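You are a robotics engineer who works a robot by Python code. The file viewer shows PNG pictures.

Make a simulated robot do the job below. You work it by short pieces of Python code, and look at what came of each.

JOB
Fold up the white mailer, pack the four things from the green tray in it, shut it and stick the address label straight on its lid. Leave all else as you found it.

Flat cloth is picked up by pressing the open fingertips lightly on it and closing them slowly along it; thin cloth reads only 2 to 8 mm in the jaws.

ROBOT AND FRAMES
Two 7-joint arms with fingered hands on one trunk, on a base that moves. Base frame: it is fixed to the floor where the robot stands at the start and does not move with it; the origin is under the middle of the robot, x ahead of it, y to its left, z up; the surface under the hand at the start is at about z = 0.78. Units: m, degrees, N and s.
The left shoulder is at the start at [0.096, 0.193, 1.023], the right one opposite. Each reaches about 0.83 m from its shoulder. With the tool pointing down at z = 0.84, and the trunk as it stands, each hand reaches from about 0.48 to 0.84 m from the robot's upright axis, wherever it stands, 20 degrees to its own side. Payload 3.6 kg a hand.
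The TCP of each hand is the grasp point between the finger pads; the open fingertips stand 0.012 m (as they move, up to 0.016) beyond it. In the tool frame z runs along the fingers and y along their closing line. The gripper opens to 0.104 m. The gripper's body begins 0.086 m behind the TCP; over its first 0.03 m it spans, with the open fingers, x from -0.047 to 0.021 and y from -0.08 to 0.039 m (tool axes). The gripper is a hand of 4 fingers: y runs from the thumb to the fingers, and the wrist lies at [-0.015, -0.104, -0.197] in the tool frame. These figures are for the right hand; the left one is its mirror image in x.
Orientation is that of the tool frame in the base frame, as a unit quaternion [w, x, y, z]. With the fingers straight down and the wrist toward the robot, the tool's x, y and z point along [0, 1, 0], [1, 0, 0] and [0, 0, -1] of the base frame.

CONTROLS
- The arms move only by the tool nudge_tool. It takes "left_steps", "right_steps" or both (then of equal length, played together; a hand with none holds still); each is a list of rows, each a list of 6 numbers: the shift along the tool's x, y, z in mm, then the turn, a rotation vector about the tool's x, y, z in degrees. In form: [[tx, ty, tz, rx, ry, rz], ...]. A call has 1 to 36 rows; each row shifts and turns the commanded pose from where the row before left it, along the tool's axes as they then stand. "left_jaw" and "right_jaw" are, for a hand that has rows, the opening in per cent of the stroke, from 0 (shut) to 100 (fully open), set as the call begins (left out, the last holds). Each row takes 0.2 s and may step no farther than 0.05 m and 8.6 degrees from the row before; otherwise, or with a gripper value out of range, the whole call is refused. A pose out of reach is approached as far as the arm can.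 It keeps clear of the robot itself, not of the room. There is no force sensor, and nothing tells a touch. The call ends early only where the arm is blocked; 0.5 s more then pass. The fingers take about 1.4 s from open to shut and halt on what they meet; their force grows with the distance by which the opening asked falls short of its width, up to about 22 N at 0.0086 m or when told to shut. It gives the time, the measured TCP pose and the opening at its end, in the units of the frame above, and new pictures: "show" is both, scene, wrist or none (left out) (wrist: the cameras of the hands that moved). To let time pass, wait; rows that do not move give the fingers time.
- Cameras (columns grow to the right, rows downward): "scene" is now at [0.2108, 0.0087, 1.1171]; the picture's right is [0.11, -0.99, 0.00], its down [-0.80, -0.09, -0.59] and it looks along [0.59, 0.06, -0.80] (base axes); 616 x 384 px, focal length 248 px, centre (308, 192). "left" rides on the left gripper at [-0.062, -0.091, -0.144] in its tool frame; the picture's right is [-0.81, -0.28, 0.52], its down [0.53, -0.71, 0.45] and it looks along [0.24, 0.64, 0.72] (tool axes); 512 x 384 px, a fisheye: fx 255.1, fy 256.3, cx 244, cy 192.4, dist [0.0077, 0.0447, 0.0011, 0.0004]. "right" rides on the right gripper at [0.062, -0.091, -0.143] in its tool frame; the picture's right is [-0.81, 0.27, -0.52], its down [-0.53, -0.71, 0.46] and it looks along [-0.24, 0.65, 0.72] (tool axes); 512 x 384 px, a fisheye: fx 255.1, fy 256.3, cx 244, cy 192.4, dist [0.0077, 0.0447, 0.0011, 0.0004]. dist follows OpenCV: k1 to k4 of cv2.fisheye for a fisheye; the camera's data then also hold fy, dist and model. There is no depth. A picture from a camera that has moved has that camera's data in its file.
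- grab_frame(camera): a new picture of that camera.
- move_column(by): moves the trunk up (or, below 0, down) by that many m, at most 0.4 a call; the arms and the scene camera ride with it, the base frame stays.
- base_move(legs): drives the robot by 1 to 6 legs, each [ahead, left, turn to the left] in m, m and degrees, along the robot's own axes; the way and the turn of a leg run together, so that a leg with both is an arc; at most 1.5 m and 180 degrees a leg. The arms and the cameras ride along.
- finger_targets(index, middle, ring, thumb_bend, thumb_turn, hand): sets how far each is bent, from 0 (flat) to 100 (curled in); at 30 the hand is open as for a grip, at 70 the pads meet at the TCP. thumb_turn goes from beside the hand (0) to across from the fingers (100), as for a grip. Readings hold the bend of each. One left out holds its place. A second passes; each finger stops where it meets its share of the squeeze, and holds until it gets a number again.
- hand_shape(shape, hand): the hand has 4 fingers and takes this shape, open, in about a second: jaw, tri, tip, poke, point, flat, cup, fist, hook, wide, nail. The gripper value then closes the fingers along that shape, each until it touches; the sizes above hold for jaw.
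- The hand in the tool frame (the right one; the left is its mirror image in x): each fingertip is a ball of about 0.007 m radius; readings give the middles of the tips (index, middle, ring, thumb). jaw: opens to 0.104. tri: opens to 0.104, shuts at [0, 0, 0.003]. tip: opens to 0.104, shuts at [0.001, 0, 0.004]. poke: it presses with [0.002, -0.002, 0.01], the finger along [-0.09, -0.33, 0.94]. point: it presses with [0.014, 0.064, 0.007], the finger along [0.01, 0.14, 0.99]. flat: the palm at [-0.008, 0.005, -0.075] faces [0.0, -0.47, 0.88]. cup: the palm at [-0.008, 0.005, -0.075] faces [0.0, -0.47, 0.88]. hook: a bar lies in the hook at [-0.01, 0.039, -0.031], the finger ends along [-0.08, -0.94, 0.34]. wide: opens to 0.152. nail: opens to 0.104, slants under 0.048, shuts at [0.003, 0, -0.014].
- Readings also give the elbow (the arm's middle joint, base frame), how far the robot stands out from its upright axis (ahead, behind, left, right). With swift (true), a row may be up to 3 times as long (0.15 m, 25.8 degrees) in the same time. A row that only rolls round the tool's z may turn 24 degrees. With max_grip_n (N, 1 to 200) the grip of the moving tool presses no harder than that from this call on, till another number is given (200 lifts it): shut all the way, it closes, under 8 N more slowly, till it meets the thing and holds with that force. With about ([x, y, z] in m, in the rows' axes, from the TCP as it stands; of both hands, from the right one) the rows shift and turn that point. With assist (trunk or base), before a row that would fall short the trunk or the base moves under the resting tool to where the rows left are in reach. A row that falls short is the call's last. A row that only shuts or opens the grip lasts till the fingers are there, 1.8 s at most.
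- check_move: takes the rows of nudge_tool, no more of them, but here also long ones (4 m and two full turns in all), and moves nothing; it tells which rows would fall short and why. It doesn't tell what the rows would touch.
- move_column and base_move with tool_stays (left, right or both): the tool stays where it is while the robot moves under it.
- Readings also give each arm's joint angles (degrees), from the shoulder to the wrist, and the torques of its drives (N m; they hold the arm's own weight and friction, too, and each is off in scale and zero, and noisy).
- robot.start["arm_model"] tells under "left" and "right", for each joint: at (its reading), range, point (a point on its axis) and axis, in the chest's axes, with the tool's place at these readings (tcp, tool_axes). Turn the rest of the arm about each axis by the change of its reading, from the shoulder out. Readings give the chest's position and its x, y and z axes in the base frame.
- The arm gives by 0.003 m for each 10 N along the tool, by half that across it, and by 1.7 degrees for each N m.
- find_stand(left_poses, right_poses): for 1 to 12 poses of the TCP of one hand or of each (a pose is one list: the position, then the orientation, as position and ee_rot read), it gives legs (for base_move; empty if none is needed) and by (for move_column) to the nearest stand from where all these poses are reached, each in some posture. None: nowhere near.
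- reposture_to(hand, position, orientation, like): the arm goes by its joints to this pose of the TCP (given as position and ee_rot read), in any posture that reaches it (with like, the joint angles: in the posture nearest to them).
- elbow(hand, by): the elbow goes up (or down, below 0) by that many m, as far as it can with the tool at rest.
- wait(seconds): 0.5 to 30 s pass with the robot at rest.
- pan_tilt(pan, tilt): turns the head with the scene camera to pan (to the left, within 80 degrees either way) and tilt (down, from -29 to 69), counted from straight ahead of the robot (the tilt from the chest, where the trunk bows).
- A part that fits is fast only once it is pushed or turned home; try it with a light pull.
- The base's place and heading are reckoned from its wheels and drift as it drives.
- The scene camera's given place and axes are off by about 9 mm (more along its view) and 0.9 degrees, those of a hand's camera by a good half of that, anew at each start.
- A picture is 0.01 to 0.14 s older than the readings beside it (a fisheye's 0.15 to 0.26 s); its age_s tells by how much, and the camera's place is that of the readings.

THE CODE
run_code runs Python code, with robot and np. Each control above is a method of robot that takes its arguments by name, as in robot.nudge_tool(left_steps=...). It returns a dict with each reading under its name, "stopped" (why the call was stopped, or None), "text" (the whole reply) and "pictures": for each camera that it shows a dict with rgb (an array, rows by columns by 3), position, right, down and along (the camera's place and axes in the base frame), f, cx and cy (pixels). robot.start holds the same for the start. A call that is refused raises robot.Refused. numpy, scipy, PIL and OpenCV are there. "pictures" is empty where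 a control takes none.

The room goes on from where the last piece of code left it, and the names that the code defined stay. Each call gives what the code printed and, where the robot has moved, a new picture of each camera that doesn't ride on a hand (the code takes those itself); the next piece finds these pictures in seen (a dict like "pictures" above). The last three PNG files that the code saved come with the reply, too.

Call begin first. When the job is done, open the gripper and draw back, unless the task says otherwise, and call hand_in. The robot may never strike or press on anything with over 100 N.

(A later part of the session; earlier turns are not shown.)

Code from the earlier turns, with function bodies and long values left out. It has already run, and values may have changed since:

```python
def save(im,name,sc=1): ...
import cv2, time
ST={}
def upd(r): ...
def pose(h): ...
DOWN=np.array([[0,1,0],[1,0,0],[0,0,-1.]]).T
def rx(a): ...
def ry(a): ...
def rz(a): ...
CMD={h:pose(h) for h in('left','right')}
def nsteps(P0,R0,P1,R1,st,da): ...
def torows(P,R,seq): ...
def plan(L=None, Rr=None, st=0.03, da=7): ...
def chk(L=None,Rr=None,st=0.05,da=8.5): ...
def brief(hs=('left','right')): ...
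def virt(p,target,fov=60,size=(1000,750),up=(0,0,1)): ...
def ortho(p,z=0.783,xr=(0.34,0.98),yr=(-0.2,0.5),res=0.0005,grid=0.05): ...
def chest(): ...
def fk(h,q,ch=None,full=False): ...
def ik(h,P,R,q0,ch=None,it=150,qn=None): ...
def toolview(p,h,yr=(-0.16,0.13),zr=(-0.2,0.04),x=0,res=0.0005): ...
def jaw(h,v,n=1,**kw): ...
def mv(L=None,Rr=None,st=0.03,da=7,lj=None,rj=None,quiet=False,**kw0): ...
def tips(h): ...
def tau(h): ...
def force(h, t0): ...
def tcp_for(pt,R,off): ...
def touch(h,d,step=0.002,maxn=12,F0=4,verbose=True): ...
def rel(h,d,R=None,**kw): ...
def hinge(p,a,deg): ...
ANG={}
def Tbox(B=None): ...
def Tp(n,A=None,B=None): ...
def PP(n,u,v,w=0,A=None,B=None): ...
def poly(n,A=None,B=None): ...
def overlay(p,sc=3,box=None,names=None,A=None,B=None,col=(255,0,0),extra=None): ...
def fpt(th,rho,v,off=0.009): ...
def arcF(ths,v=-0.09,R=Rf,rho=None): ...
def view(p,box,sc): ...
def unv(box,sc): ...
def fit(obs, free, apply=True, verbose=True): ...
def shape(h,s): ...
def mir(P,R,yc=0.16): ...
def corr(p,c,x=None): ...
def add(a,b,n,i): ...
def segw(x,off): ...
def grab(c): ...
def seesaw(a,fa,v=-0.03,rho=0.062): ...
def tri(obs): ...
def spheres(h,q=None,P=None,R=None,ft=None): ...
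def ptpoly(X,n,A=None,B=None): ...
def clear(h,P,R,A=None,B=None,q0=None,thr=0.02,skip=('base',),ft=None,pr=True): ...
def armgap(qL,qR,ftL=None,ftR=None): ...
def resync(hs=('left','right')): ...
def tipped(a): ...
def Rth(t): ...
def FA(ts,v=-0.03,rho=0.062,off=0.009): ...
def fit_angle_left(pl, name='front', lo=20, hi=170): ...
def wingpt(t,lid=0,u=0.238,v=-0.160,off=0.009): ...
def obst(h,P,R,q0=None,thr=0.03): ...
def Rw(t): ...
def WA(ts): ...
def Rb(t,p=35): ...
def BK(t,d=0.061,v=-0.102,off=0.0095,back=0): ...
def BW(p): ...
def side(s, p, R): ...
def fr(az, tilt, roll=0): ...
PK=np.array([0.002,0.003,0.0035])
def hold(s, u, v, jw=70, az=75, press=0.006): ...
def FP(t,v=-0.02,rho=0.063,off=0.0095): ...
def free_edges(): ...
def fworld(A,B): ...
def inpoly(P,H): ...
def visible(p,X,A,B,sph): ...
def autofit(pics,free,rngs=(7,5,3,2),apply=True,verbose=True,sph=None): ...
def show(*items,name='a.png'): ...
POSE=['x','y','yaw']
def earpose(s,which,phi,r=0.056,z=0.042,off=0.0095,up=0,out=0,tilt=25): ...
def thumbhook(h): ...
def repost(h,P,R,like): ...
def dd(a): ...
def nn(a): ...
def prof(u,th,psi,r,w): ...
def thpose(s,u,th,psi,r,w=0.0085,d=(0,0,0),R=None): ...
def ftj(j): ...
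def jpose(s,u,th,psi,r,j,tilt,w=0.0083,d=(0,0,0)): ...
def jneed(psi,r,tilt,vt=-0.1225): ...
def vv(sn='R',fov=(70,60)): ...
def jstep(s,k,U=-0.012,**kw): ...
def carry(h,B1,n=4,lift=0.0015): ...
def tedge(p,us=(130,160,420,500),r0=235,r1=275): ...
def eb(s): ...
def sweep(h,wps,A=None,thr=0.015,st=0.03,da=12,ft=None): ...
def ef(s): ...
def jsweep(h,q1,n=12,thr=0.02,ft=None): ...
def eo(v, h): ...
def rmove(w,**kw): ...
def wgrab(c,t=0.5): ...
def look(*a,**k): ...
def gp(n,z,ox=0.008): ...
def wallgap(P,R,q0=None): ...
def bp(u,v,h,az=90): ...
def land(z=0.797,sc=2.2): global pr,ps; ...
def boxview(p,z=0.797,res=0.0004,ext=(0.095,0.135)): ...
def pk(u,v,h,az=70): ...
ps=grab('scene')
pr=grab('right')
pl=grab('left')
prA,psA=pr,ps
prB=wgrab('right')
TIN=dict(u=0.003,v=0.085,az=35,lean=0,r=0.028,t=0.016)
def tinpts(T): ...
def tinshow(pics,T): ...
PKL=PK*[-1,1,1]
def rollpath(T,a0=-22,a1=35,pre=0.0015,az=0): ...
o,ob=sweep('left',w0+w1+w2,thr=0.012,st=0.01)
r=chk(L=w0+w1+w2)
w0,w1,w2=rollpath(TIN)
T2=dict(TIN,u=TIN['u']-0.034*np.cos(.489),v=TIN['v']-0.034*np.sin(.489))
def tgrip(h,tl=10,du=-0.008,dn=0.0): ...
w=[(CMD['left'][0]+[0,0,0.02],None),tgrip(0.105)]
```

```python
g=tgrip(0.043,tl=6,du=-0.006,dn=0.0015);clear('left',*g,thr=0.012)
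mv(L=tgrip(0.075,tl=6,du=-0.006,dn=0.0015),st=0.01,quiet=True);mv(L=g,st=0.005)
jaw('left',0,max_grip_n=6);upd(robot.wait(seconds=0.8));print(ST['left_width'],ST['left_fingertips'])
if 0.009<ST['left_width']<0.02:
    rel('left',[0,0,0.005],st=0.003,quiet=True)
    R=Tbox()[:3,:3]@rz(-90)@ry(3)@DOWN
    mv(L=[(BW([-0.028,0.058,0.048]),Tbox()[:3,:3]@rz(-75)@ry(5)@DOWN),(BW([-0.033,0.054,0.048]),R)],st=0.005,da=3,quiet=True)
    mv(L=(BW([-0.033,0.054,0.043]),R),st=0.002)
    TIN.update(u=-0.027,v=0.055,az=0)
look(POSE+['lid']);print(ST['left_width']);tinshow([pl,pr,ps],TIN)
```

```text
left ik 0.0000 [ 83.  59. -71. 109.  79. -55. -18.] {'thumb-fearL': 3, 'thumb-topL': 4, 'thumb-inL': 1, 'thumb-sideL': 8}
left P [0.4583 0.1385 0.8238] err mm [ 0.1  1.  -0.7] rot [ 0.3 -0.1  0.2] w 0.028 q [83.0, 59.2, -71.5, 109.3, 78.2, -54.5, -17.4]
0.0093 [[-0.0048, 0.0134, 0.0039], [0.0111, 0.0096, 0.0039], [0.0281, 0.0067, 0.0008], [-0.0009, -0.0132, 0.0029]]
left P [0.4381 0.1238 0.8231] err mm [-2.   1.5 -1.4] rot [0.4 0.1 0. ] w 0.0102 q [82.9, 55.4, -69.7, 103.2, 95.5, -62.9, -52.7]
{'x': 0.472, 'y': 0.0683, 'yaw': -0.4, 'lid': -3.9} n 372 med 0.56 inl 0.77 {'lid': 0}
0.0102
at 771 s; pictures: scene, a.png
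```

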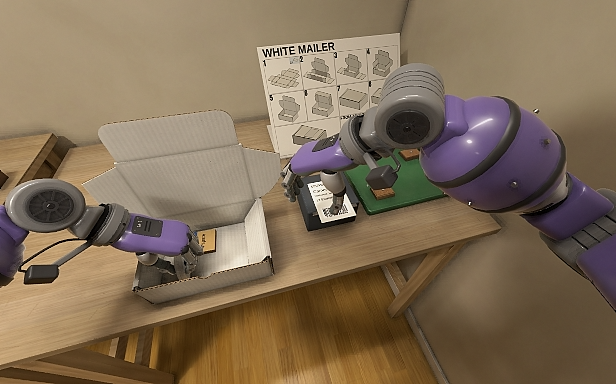

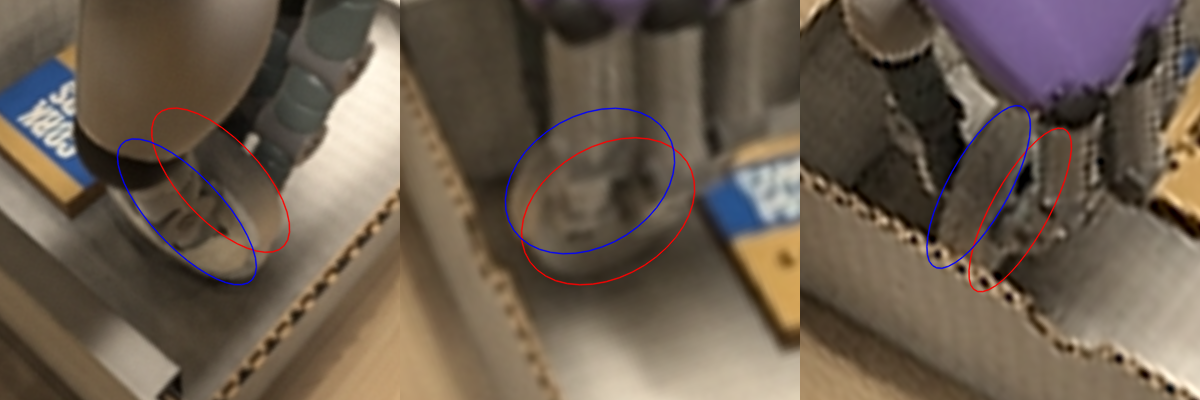

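```python
R=Tbox()[:3,:3]@rz(-90)@DOWN;pv=0.0485
for lam,j in[(18,17),(35,25),(50,36),(62,47),(68,51)]:
    l=np.radians(lam);vf=pv-0.038*np.sin(l)-0.007*np.cos(l);hf=0.00125+0.038*np.cos(l)-0.007*np.sin(l)
    mv(L=(BW([-0.035,vf+0.007+0.052*j/100,max(hf+0.004,0.0145)]),R),st=0.004,lj=j,quiet=True)
look(['x','y']);a=np.hstack([virt(p,BW([-0.028,0.03,0.015]),35,(400,400))['rgb'] for p in(pl,pr)])
mv(L=(BW([-0.035,0.030,0.0145]),R),st=0.003,lj=78,quiet=True);upd(robot.wait(seconds=0.8))
mv(L=[(BW([-0.033,0.030,0.04]),R),(BW([-0.025,0.04,0.13]),R)],st=0.015)
look(POSE+['lid']);show(a,boxview(pl,res=0.0005))
```

```text
{'x': 0.4721, 'y': 0.0686} n 351 med 0.58 inl 0.68 {}
left P [0.446  0.1105 0.9119] err mm [-1.4  1.7  0.4] rot [ 0.2 -0.2 -0.1] w 0.0798 q [91.0, 56.6, -65.9, 107.2, 102.5, -68.7, -47.4]
{'x': 0.4727, 'y': 0.0687, 'yaw': -0.5, 'lid': -3.8} n 357 med 0.6 inl 0.73 {'lid': 0}
at 781 s; pictures: scene, a.png
```

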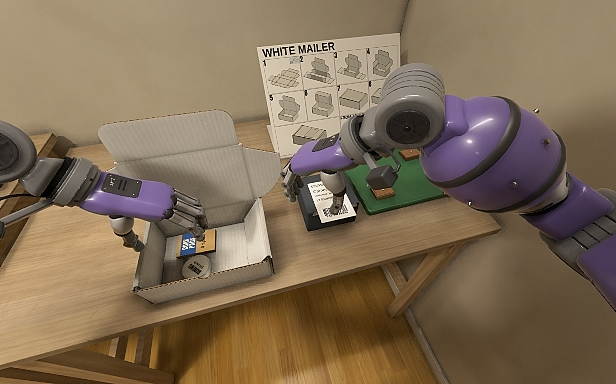

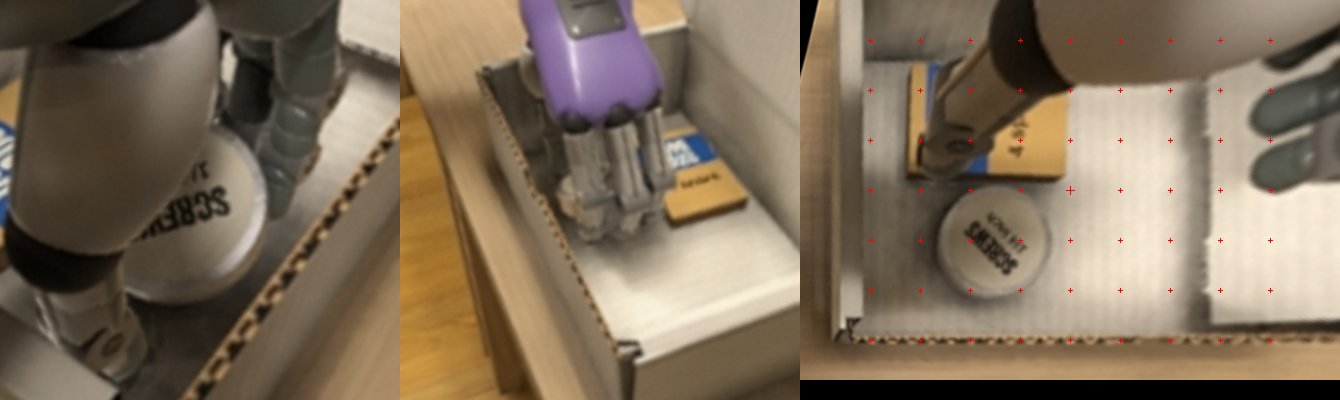

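```python
w=[(np.array([0.40,0.20,0.95]),rz(-70)@DOWN),(np.array([0.35,0.36,1.0]),rz(-30)@DOWN)]
sweep('left',w);mv(L=w,lj=30,max_grip_n=200,quiet=True)
w=[(np.array([0.52,-0.31,0.93]),rz(10)@DOWN),gp('A',0.835,0.007)]
jaw('right',52,max_grip_n=12)
sweep('right',w);rmove(w,st=0.03);land(z=0.797)
```

```text
sweep {} {} (170, 'middle', 'index') [ 88. 115. -64. 124. 114. -48. -25.]
sweep {} {} (431, 'upper', 'upper') [ 56.  56. -31. 102.  44. -64.  30.]
right P [ 0.5468 -0.3549  0.8352] err mm [ 1.8 -0.9  0.2] rot [-0.2  0.   0.1] w 0.0543 q [55.7, 55.7, -30.5, 101.5, 43.3, -64.1, 29.4]
right extent y -0.554
at 788 s; pictures: scene, a.png
```

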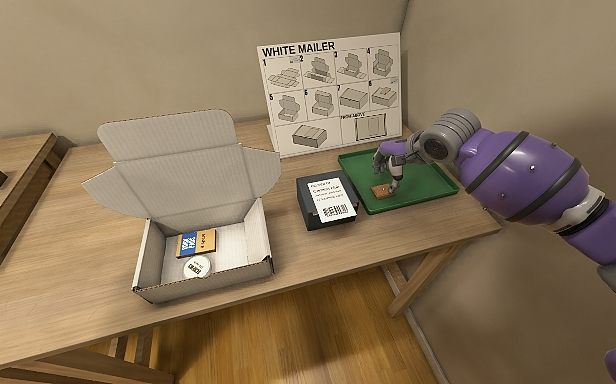

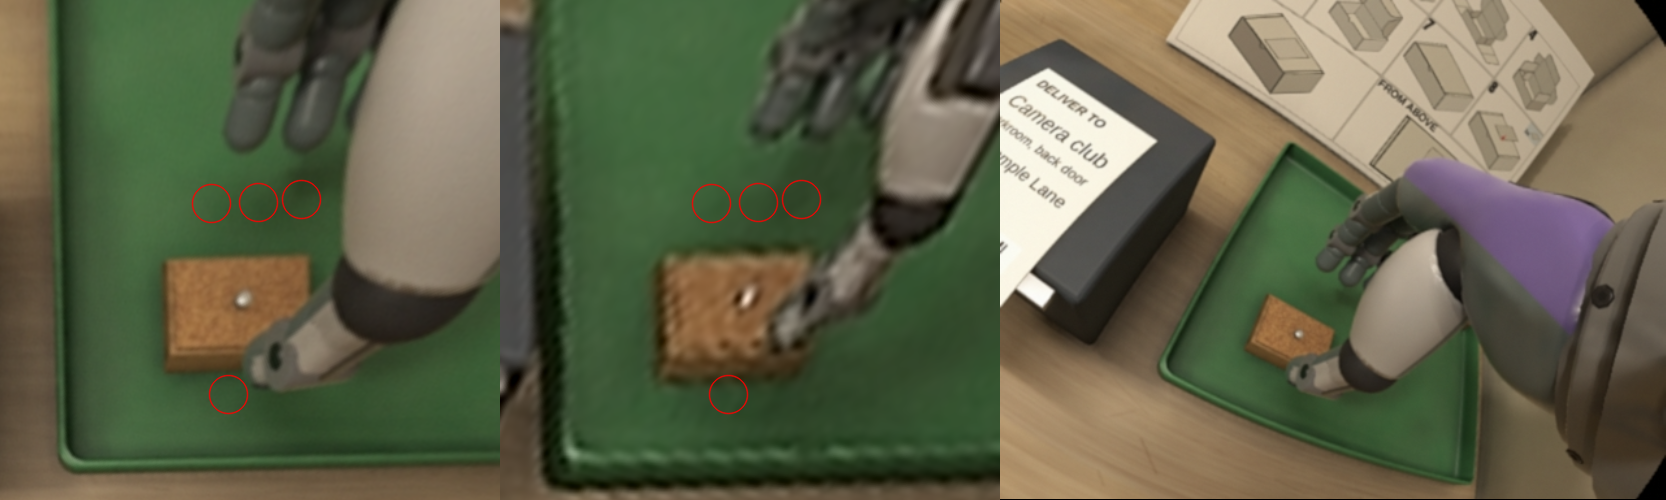

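```python
def pick(P,R,jc,f=14,zt=0.7965):
    global pr
    P=np.array(P,float);P[2]=0.812
    rmove([(P.copy(),R)],st=0.008);P[2]=zt
    rmove([(P.copy(),R)],st=0.004)
    if pose('right')[0][2]>zt+0.004: print('blocked');return
    jaw('right',jc,max_grip_n=f);upd(robot.wait(seconds=0.6));print(ST['right_width'],ST['right_fingertips'])
    rel('right',[0,0,0.012],st=0.004,quiet=True);a=wgrab('right');upd(robot.wait(seconds=4));pr=grab('right');print(ST['right_width'],ST['right_fingertips'])
    c=pose('right')[0];show(virt(a,c,45,(600,500))['rgb'],virt(pr,c,45,(600,500))['rgb'],virt(grab('scene'),c,14,(500,500))['rgb'])
pick([0.544,-0.352,0],DOWN,28)
```

```text
right P [ 0.5434 -0.3538  0.8116] err mm [-0.6 -1.8 -0.4] rot [-0.2  0.1  0.1] w 0.0543 q [53.6, 54.5, -31.2, 100.2, 40.9, -61.6, 29.8]
right extent y -0.55
right P [ 0.5442 -0.3528  0.7963] err mm [ 0.2 -0.8 -0.2] rot [-0.2  0.   0.1] w 0.0543 q [53.2, 54.2, -33.1, 98.7, 40.0, -59.1, 30.4]
right extent y -0.549
0.028 [[0.0063, 0.0204, 0.0036], [-0.0106, 0.0212, 0.0043], [-0.0275, 0.0179, 0.0002], [0.0001, -0.0194, 0.0023]]
0.029 [[0.0059, 0.0223, 0.0032], [-0.0107, 0.0212, 0.0044], [-0.0274, 0.0217, -0.0002], [-0.0003, -0.0217, 0.003]]
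at 798 s; pictures: scene, a.png
```

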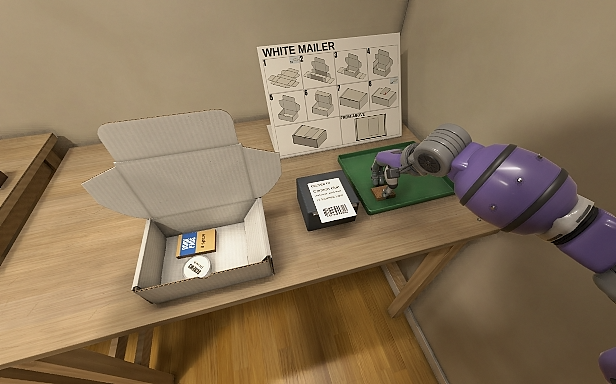

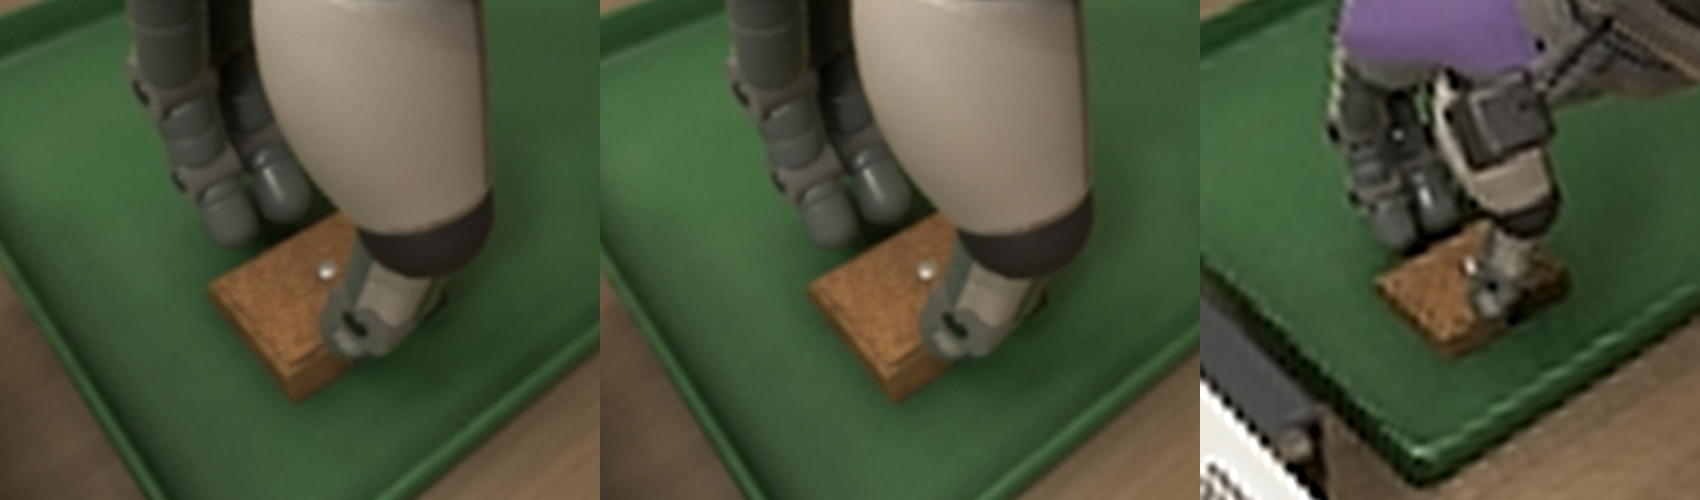

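```python
prc=pr
jaw('right',52);rmove([(np.array([0.56,-0.395,0.83]),DOWN)]);prd=wgrab('right')
rmove([(np.array([0.62,-0.40,0.83]),DOWN)]);pre_=wgrab('right')
ims=[]
for z in(0.792,0.798):
    ims.append(np.hstack([ortho(p,z=z,xr=(0.51,0.58),yr=(-0.40,-0.32),res=0.0002,grid=0.01) for p in(prc,prd,pre_)]))
save(np.vstack(ims),'a.png')
```

```text
right P [ 0.5617 -0.3949  0.8324] err mm [1.7 0.1 2.4] rot [-0.2  0.   0. ] w 0.0527 q [57.7, 57.2, -30.8, 93.7, 48.6, -59.8, 22.3]
right extent y -0.556
right P [ 0.6227 -0.3971  0.8306] err mm [2.7 2.9 0.6] rot [-0.1  0.2  0.2] w 0.0526 q [69.5, 46.7, -33.9, 75.6, 48.3, -60.1, 12.2]
right extent y -0.519
at 802 s; pictures: scene, a.png
```

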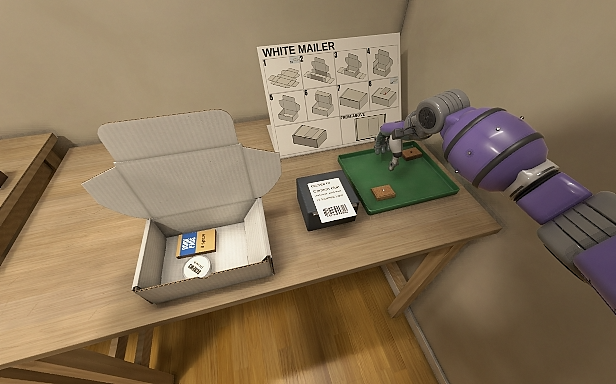

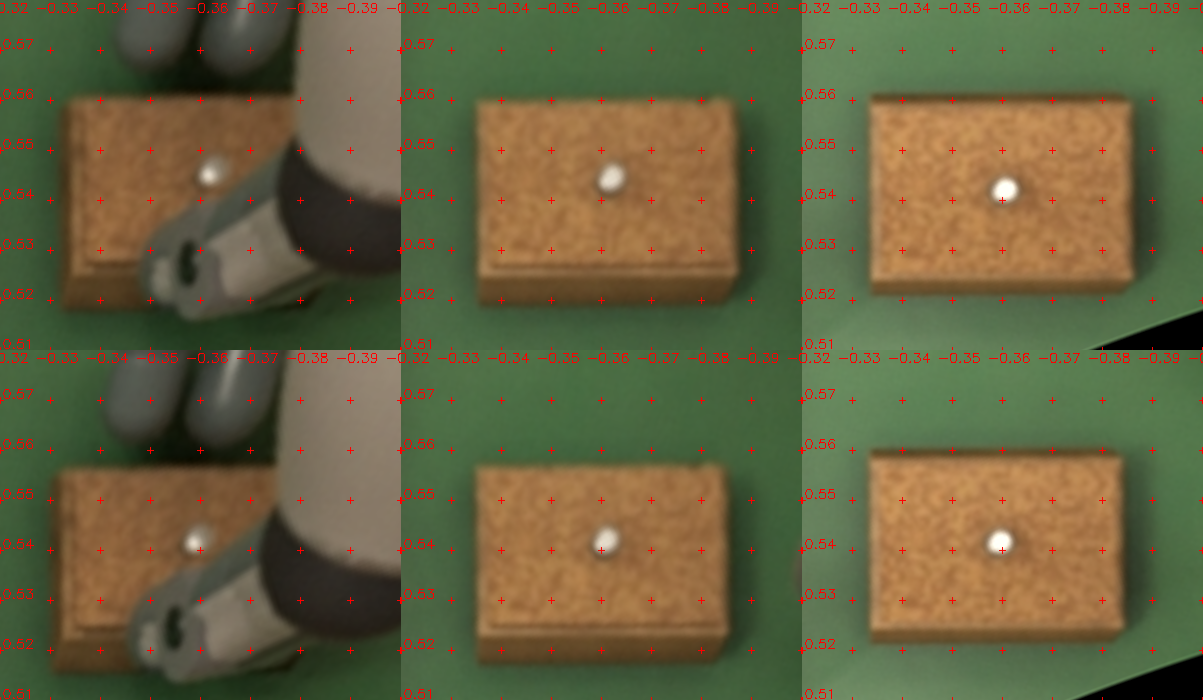

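```python
brief();print(ST['time'])
RA=rz(-90)@ry(-1)@DOWN
w=[(np.array([0.58,-0.37,0.88]),rz(-35)@DOWN),(np.array([0.544,-0.361,0.87]),RA),(np.array([0.544,-0.361,0.83]),RA)]
o,ob=sweep('right',w+[(np.array([0.544,-0.361,0.81]),RA)])
r=chk(Rr=w+[(np.array([0.544,-0.361,0.795]),RA)])
print(wallgap(np.array([0.544,-0.361,0.795]),RA),obst('right',np.array([0.544,-0.361,0.795]),RA))
```

```text
left P [0.3489 0.3581 0.9977] err mm [-1.1 -1.9 -2.3] rot [-0.2 -0.1  0.1] w 0.0303 q [89.8, 114.5, -65.1, 124.3, 113.5, -47.7, -24.6]
right P [ 0.6225 -0.3972  0.8307] err mm [2.5 2.8 0.7] rot [-0.2  0.   0.1] w 0.0526 q [69.4, 46.8, -33.8, 75.8, 48.1, -59.9, 12.5]
802.1
sweep {} {'index-table': 18, 'middle-table': 19, 'thumb-table': 17} (416, 'upper', 'upper') [  89.   41.  -74.   82.   39. -107.  126.]
every row is in reach
right fingertips at the last pose, as now bent (base frame): [[0.55, -0.395, 0.792], [0.533, -0.395, 0.792], [0.516, -0.395, 0.796], [0.544, -0.326, 0.792]]
(np.float64(-0.41), array([  65.,   25.,  -30.,   80.,   -1., -114.,  100.]), np.float64(0.0)) {'index-table': 3, 'middle-table': 4, 'ring-table': 8, 'thumb-table': 2}
at 802 s; pictures: scene
```

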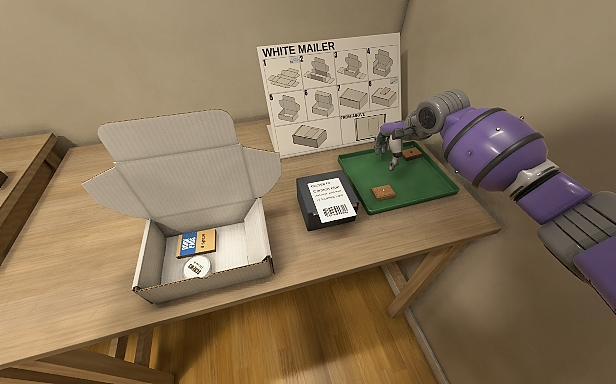

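```python
jaw('right',64)
rmove(w,st=0.03);land(z=0.792)
```

```text
right P [ 0.546  -0.3634  0.831 ] err mm [ 2.  -2.4  1. ] rot [-0.1 -0.1  0.3] w 0.0642 q [87.6, 41.2, -68.0, 83.7, 36.0, -110.7, 122.6]
right extent y -0.488
at 808 s; pictures: scene, a.png
```

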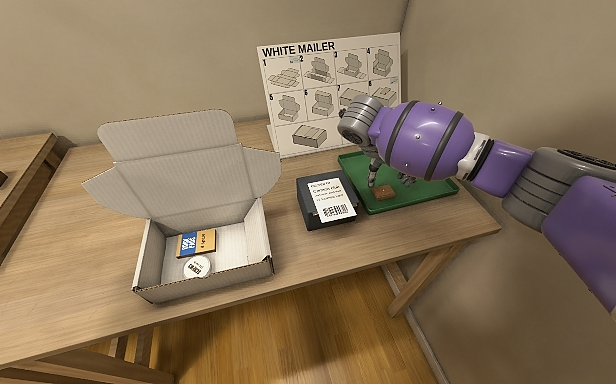

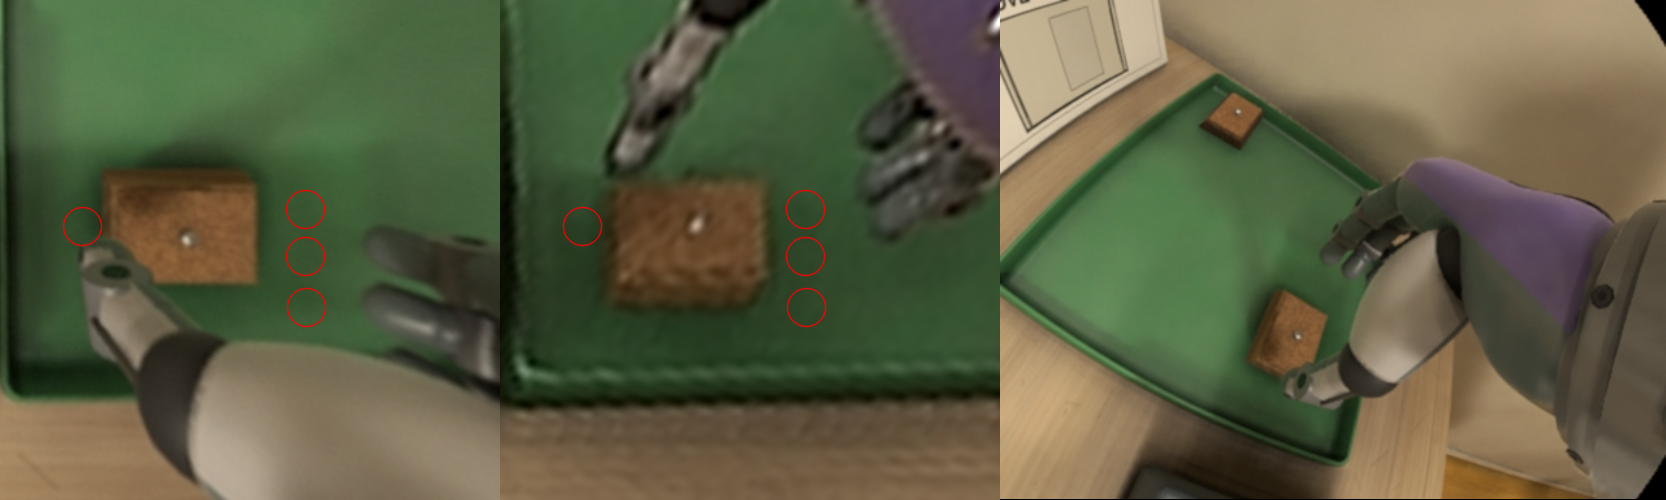

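```python
def pick2(P,R,jc,f=14,zt=0.7935):
    global pr
    P=np.array(P,float);P[2]=0.808
    rmove([(P.copy(),R)],st=0.008);P[2]=zt
    rmove([(P.copy(),R)],st=0.003)
    if pose('right')[0][2]>0.798: print('blocked');return
    jaw('right',jc,max_grip_n=f);upd(robot.wait(seconds=0.6));print(ST['right_width'],ST['right_fingertips'],pose('right')[0])
    rel('right',[0,0,0.014],st=0.003,quiet=True);a=wgrab('right');print(ST['right_width']);upd(robot.wait(seconds=4));pr=grab('right');print(ST['right_width'],ST['right_fingertips'])
    c=pose('right')[0];show(virt(a,c,45,(600,500))['rgb'],virt(pr,c,45,(600,500))['rgb'],virt(grab('scene'),c,14,(500,500))['rgb'])
pick2([0.545,-0.3595,0],RA,42)
```

```text
right P [ 0.5445 -0.3602  0.808 ] err mm [-0.5 -0.7  0. ] rot [-0.1 -0.  -0.1] w 0.0642 q [86.4, 40.0, -69.9, 81.1, 35.8, -108.0, 124.3]
right extent y -0.482
right P [ 0.546  -0.3584  0.7965] err mm [1.  1.1 3. ] rot [-0.1 -0.1 -0.1] w 0.0642 q [85.3, 39.2, -70.1, 79.7, 34.9, -106.5, 124.6]
right extent y -0.478
0.0457 [[0.0065, 0.0291, 0.0038], [-0.011, 0.0295, 0.0034], [-0.0268, 0.0228, 0.0004], [-0.0001, -0.0333, 0.0029]] [ 0.5457 -0.3585  0.7967]
0.0459
0.0465 [[0.0065, 0.0291, 0.0038], [-0.011, 0.0295, 0.0034], [-0.0268, 0.0228, 0.0004], [0.0007, -0.0336, 0.0029]]
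at 818 s; pictures: scene, a.png
```

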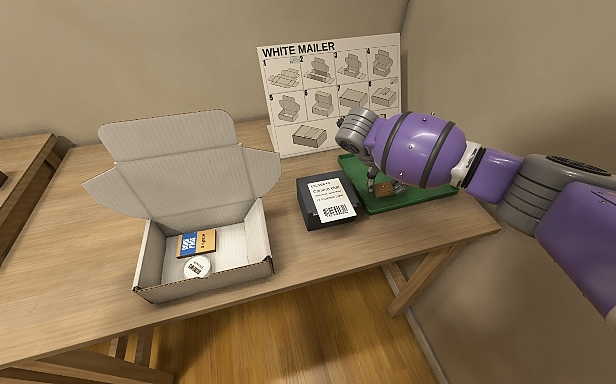

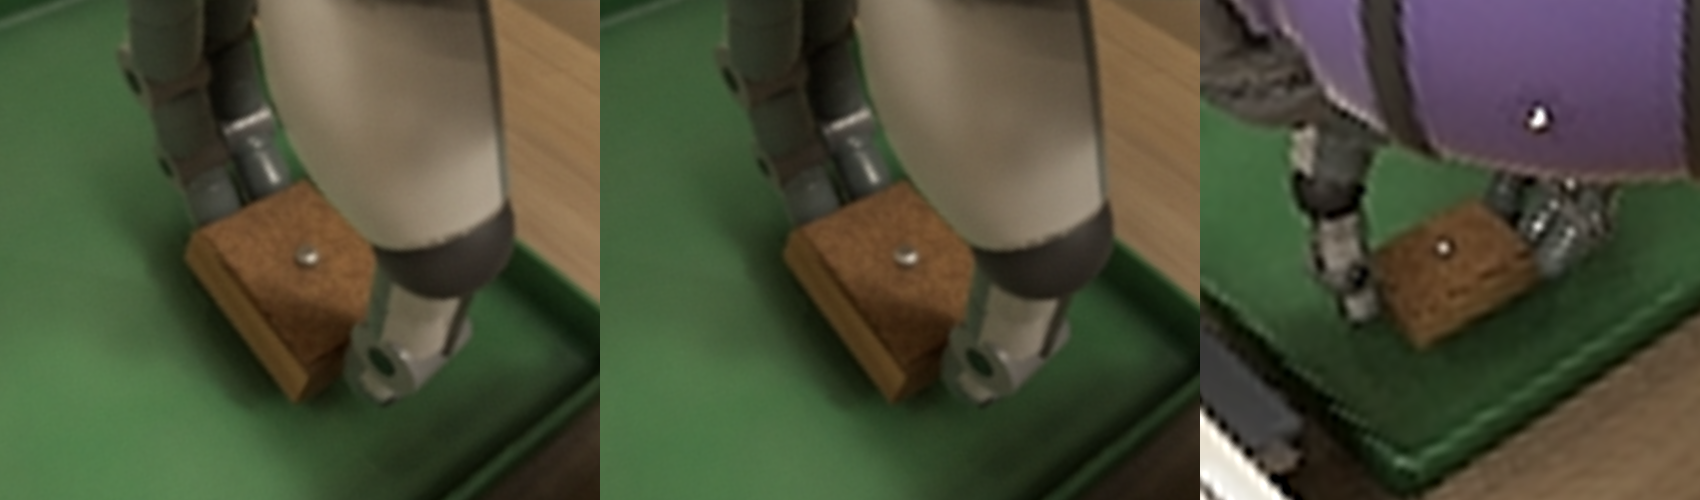

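```python
def ih(p): # fixed in-hand view
    return cv2.resize(p['rgb'][170:330,190:380],None,fx=3,fy=3,interpolation=cv2.INTER_CUBIC)
a=pr
P=np.array([0.57,-0.39,0.818])
rmove([(P,rz(-45)@DOWN),(P,rz(0)@DOWN)],st=0.01)
mv(Rr=[(P+[0,0,0.015],None),(P,None),(P+[0,0.015,0.015],None),(P,None),(P+[0.015,0,0.0],None),(P,None)],st=0.02,quiet=True)
pr=wgrab('right',3);print(ST['right_width'],ST['right_fingertips'])
show(ih(a),ih(pr))
```

```text
right P [ 0.5701 -0.3899  0.8193] err mm [0.1 0.1 1.3] rot [-0.2 -0.4  0.2] w 0.0456 q [87.8, 65.4, -76.7, 91.0, 54.5, -43.3, 37.5]
right extent y -0.565
0.0463 [[0.0065, 0.0291, 0.0038], [-0.0107, 0.0285, 0.0041], [-0.0268, 0.0228, 0.0004], [0.0003, -0.0341, 0.0021]]
at 827 s; pictures: scene, a.png
```

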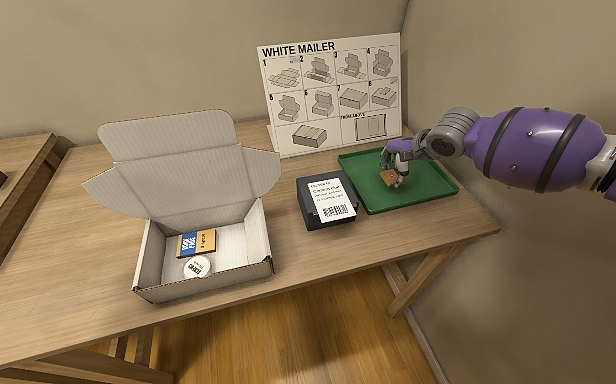

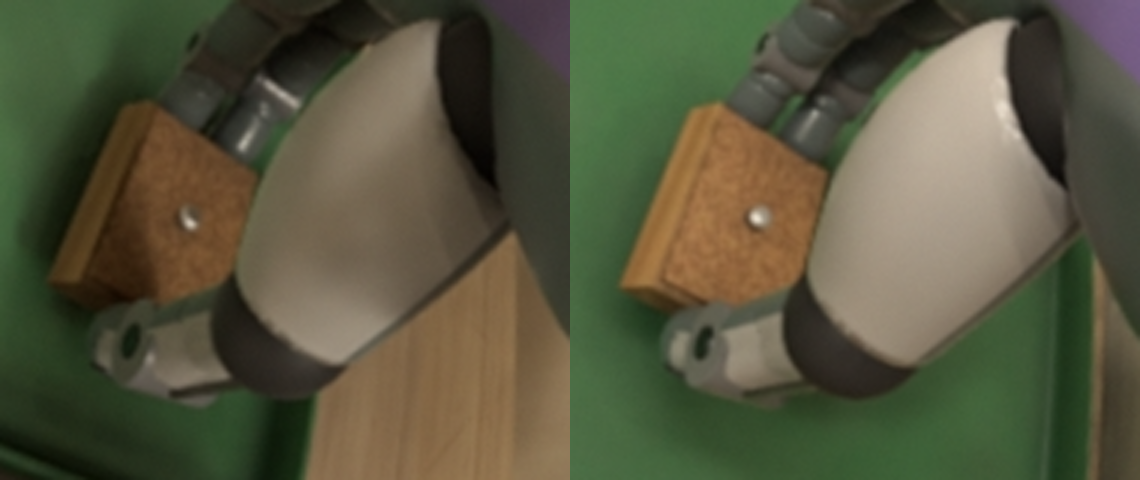

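```python
w=[(np.array([0.55,-0.35,0.885]),DOWN),(np.array([0.46,-0.13,0.888]),DOWN),bp(-0.005,-0.048,0.105,0),bp(0.002,-0.048,0.03,0)]
o,ob=sweep('right',w+[bp(0.002,-0.048,0.0135,0)],thr=0.012,ft=ftj(60),st=0.015)
if all(v>1 for v in o.values()) and all(v>1 for k,v in ob.items() if 'block' in k):
    mv(Rr=w,st=0.022);print(ST['right_width'])
    pr=wgrab('right');a=pr
    mv(Rr=bp(0.002,-0.048,0.0135,0),st=0.004)
    jaw('right',60);upd(robot.wait(seconds=0.5))
    mv(Rr=[bp(0.0,-0.048,0.04,0),bp(-0.005,-0.045,0.12,10)],st=0.02,quiet=True)
    look(POSE+['lid']);show(a['rgb'],boxview(pr),boxview(pl))
```

```text
sweep {} {'index-block': 13, 'thumb-block': 13, 'middle-block': 12, 'ring-block': 16, 'index-table': 3, 'middle-table': 3, 'ring-table': 7, 'thumb-table': 4} (214, 'index', 'cam') [ 88.  15. -89. 102.  23. -88.  89.]
right P [0.4734 0.0205 0.8143] err mm [-0.9 -0.1  2.8] rot [-0.  -0.2  0.1] w 0.0461 q [88.9, 15.2, -87.7, 104.7, 24.0, -90.6, 88.0]
0.0461
right P [0.4729 0.0209 0.7957] err mm [-1.4  0.3  0.7] rot [-0.  -0.3  0.1] w 0.0457 q [88.1, 14.9, -89.8, 102.8, 22.7, -88.3, 89.2]
{'x': 0.4725, 'y': 0.0682, 'yaw': -0.5, 'lid': -3.8} n 327 med 0.45 inl 0.8 {'lid': 0}
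at 839 s; pictures: scene, a.png
```

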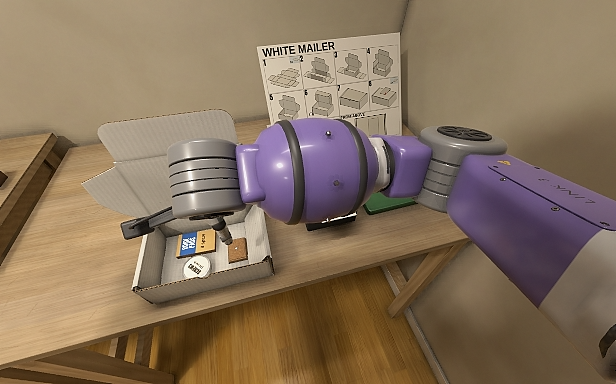

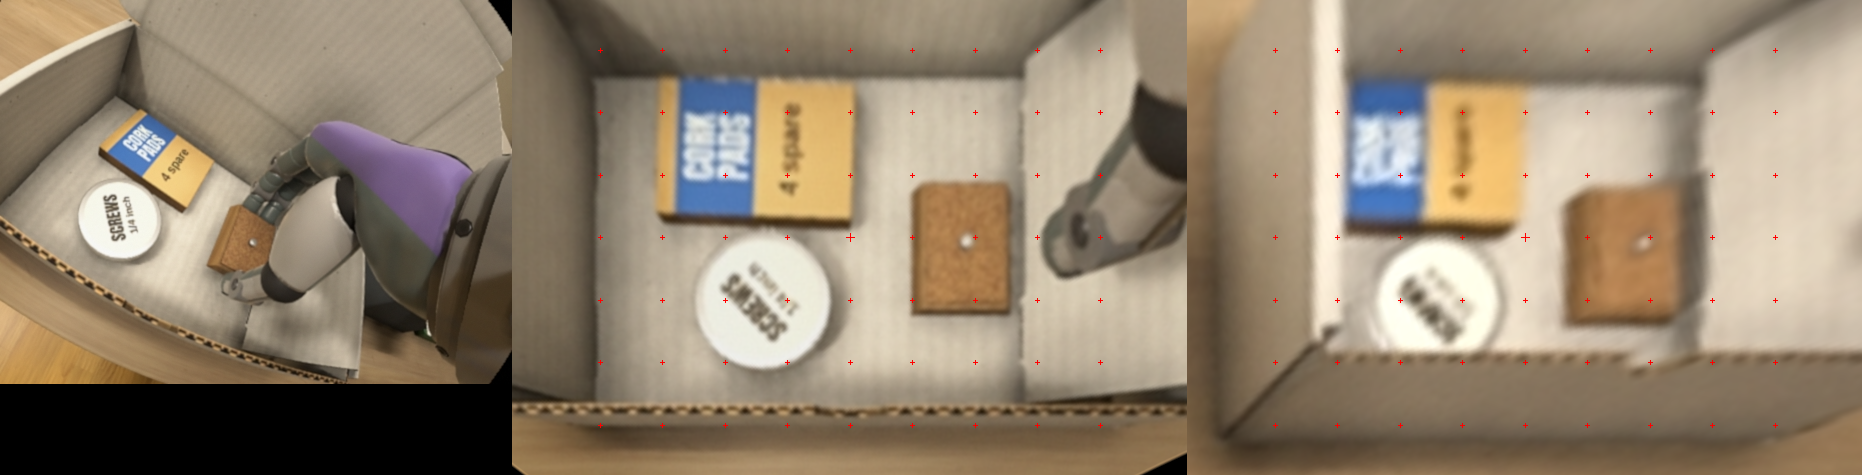

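```python
rmove([bp(-0.03,-0.03,0.16,50)],st=0.03)
ANG.update(sideR=80,topR=75,inR=70)
look(POSE+['sideR','topR','inR','front','lid'],rngs=(12,9,6,4,2))
c=BW([0,-0.09,0.04])
show(overlay(ps,4,(130,170,300,310)),virt(pl,c,25,(500,560))['rgb'],virt(pr,c,60,(600,560))['rgb'])
save(np.hstack([virt(p,c,f,(500,450))['rgb'] for p,f in((psA,20),(prA,60),(prB,60))]),'b.png')
```

```text
right P [0.4412 0.039  0.9441] err mm [-1.   0.5  2.6] rot [ 0.1 -0.3 -0.1] w 0.0628 q [102.8, 25.4, -78.9, 116.7, 55.3, -71.3, 41.4]
right extent y -0.397
{'x': 0.4726, 'y': 0.0682, 'yaw': -0.6, 'sideR': 87.4, 'topR': 65.4, 'inR': 83.2, 'front': 87.3, 'lid': -3.8} n 426 med 0.45 inl 0.78 {'sideR': 23, 'topR': 9, 'inR': 76, 'front': 99, 'lid': 0}
at 841 s; pictures: scene, a.png, b.png
```

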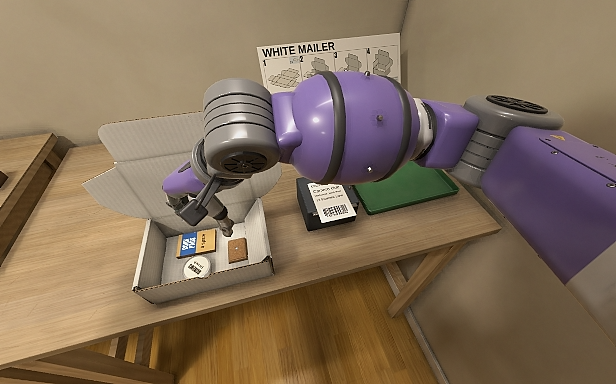

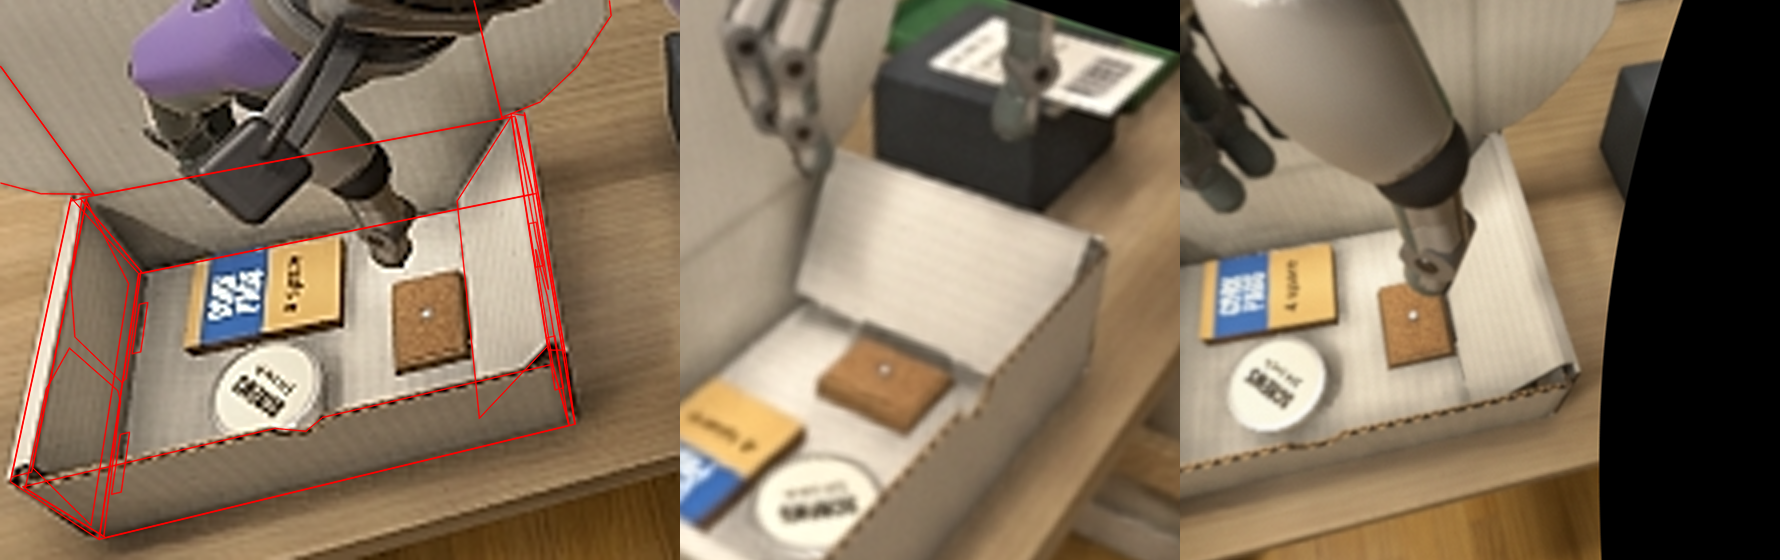

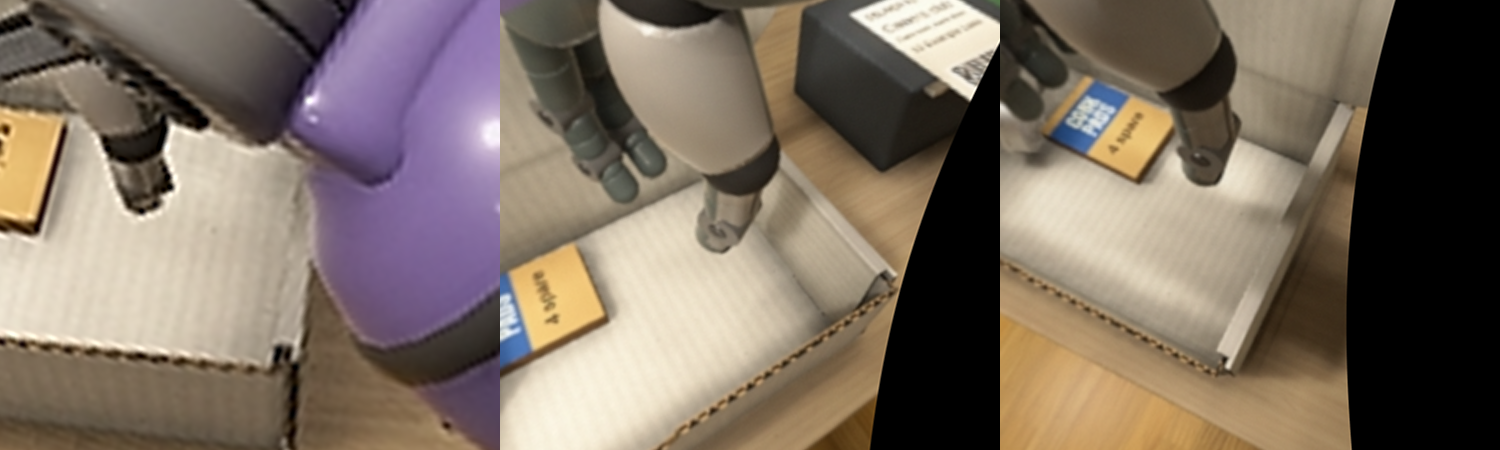

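```python
def fing(s,u,v,h,j=10,tilt=0):
    R=rz(90)@ry(-tilt)@DOWN
    return side(s,np.array([u,-v,h])-R@np.array([0,0.007+0.052*j/100,0.004]),R)
w=[fing(-1,-0.012,0.109,0.13),fing(-1,-0.012,0.109,0.103)]
jaw('right',10,max_grip_n=200)
o,ob=sweep('right',w,thr=0.012)
if all(v>3 for v in o.values()): rmove(w,st=0.02)
look(POSE+['sideR','topR','inR','front'])
T=tips('right');print((np.linalg.inv(Tbox())@np.c_[T,np.ones(4)].T).T[:,:3].round(4))
c=BW([-0.04,-0.11,0.076])
V=virt(pr,c,35,(700,560));V2=virt(pl,c,16,(600,560))
show(overlay(V,1,names=['sideR','topR','inR','front']),V['rgb'],overlay(V2,1,names=['sideR','topR','inR']))
```

```text
sweep {} {} (284, 'index', 'palm') [ 98.  39. -78. 102.  93. -60. -32.]
right P [ 0.459  -0.0515  0.8893] err mm [-0.2  1.4  0.8] rot [0.  0.  0.3] w 0.0096 q [97.8, 38.3, -77.7, 102.7, 92.9, -60.4, -31.9]
right extent y -0.467
{'x': 0.4726, 'y': 0.0685, 'yaw': -0.5, 'sideR': 87.7, 'topR': 67.4, 'inR': 81.8, 'front': 87.5} n 435 med 0.41 inl 0.77 {'sideR': 27, 'topR': 7, 'inR': 56, 'front': 104}
[[-0.019  -0.1081  0.1034]
 [-0.0015 -0.108   0.1036]
 [ 0.0157 -0.1062  0.1085]
 [-0.0126 -0.1332  0.1046]]
at 845 s; pictures: scene, a.png
```

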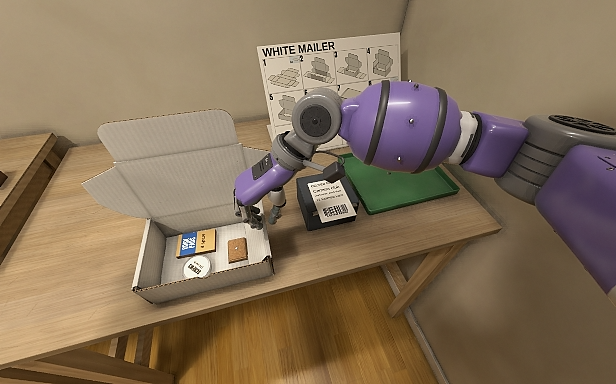

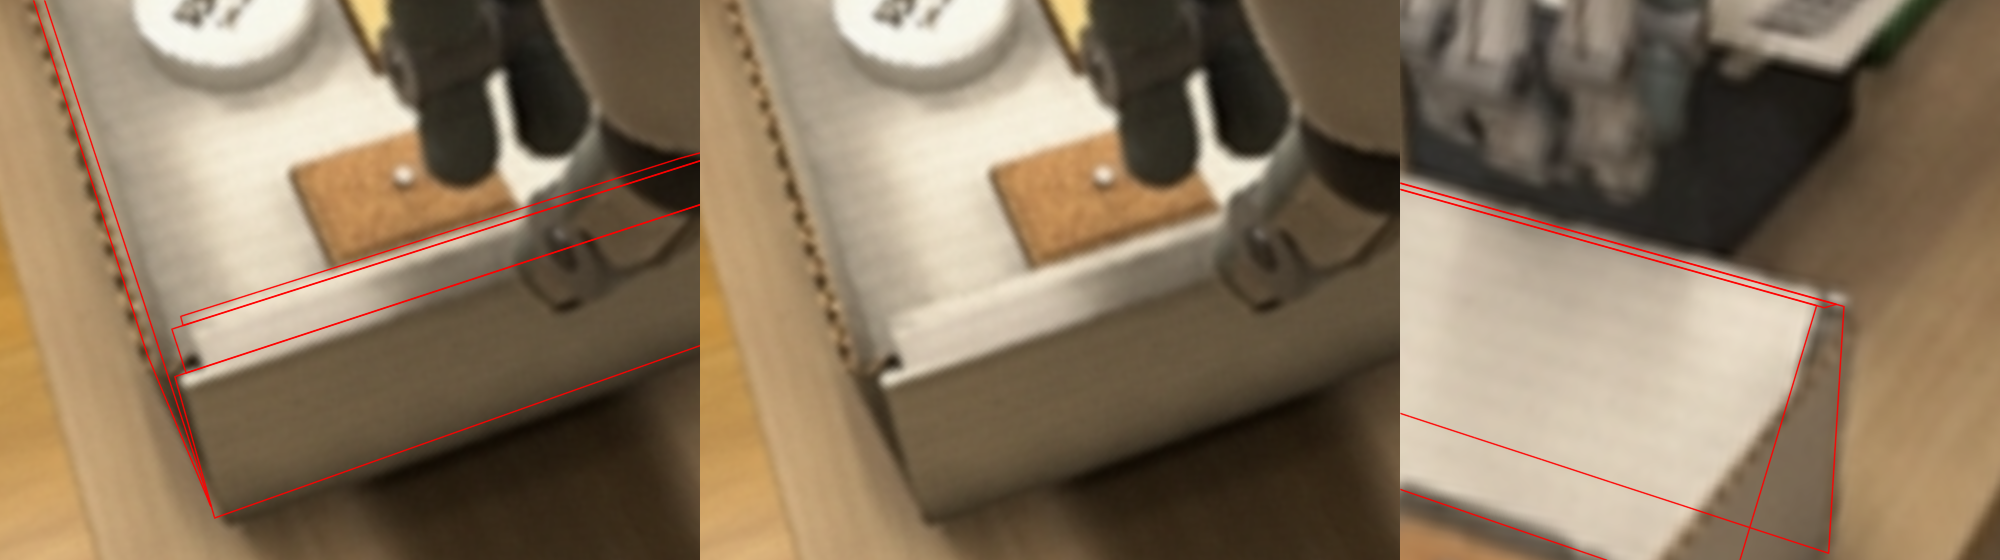

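```python
def btips(h):
    T=tips(h);return (np.linalg.inv(Tbox())@np.c_[T,np.ones(4)].T).T[:,:3]
def press(h,F1=22,step=0.002,maxn=14):
    key='L' if h=='left' else 'Rr'
    mv(**{key:(CMD[h][0]-[0,0,step],None)},quiet=True);t0=tau(h)
    for i in range(maxn):
        mv(**{key:(CMD[h][0]-[0,0,step],None)},quiet=True);F=force(h,t0);T=btips(h)
        print('dz %.1f'%((pose(h)[0][2]-CMD[h][0][2])*1000),'F',F.round(1),'idx',T[0,1:].round(4),'mid',T[1,1:].round(4))
        if F[2]>F1: break
rmove([fing(-1,-0.012,0.110,0.095)],st=0.004)
press('right',F1=22,maxn=13)
pr=wgrab('right');pl=grab('left');c=BW([-0.04,-0.11,0.076])
show(virt(pr,c,35,(700,560))['rgb'],virt(pl,BW([0,-0.09,0.045]),22,(600,560))['rgb'])
```

```text
right P [ 0.4601 -0.0533  0.8816] err mm [0.6 0.3 1.1] rot [0.  0.  0.2] w 0.0096 q [97.1, 38.3, -77.8, 102.1, 92.6, -60.0, -32.8]
right extent y -0.468
dz 0.7 F [ 0.2 -0.2  0.4] idx [-0.1104  0.0912] mid [-0.1103  0.0914]
dz 1.9 F [ 0.2  0.2 -0.2] idx [-0.1101  0.0904] mid [-0.11    0.0906]
dz 2.3 F [ 0.  -0.5  1. ] idx [-0.111   0.0888] mid [-0.1109  0.089 ]
dz 2.3 F [0.3 0.  0.4] idx [-0.1115  0.0868] mid [-0.1114  0.087 ]
dz 3.3 F [-0.1  0.6  3.8] idx [-0.1088  0.0858] mid [-0.1085  0.087 ]
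dz 4.3 F [0.  1.3 4.8] idx [-0.1101  0.0848] mid [-0.1106  0.0868]
dz 4.8 F [0.6 1.8 2.8] idx [-0.1091  0.0833] mid [-0.1069  0.0825]
dz 2.5 F [0.7 1.7 2.4] idx [-0.1079  0.0802] mid [-0.1071  0.0801]
dz 1.8 F [1.  1.6 3.3] idx [-0.1105  0.0762] mid [-0.1103  0.0769]
dz 1.6 F [-0.3  1.7  3.9] idx [-0.1093  0.074 ] mid [-0.1091  0.0747]
dz 3.8 F [1.4 1.8 3.9] idx [-0.111   0.0753] mid [-0.1103  0.0754]
dz 5.4 F [1.4 2.2 7.5] idx [-0.1111  0.0749] mid [-0.1104  0.0751]
dz 6.6 F [0.9 1.2 8.9] idx [-0.1105  0.0751] mid [-0.1086  0.0743]
at 855 s; pictures: scene, a.png
```

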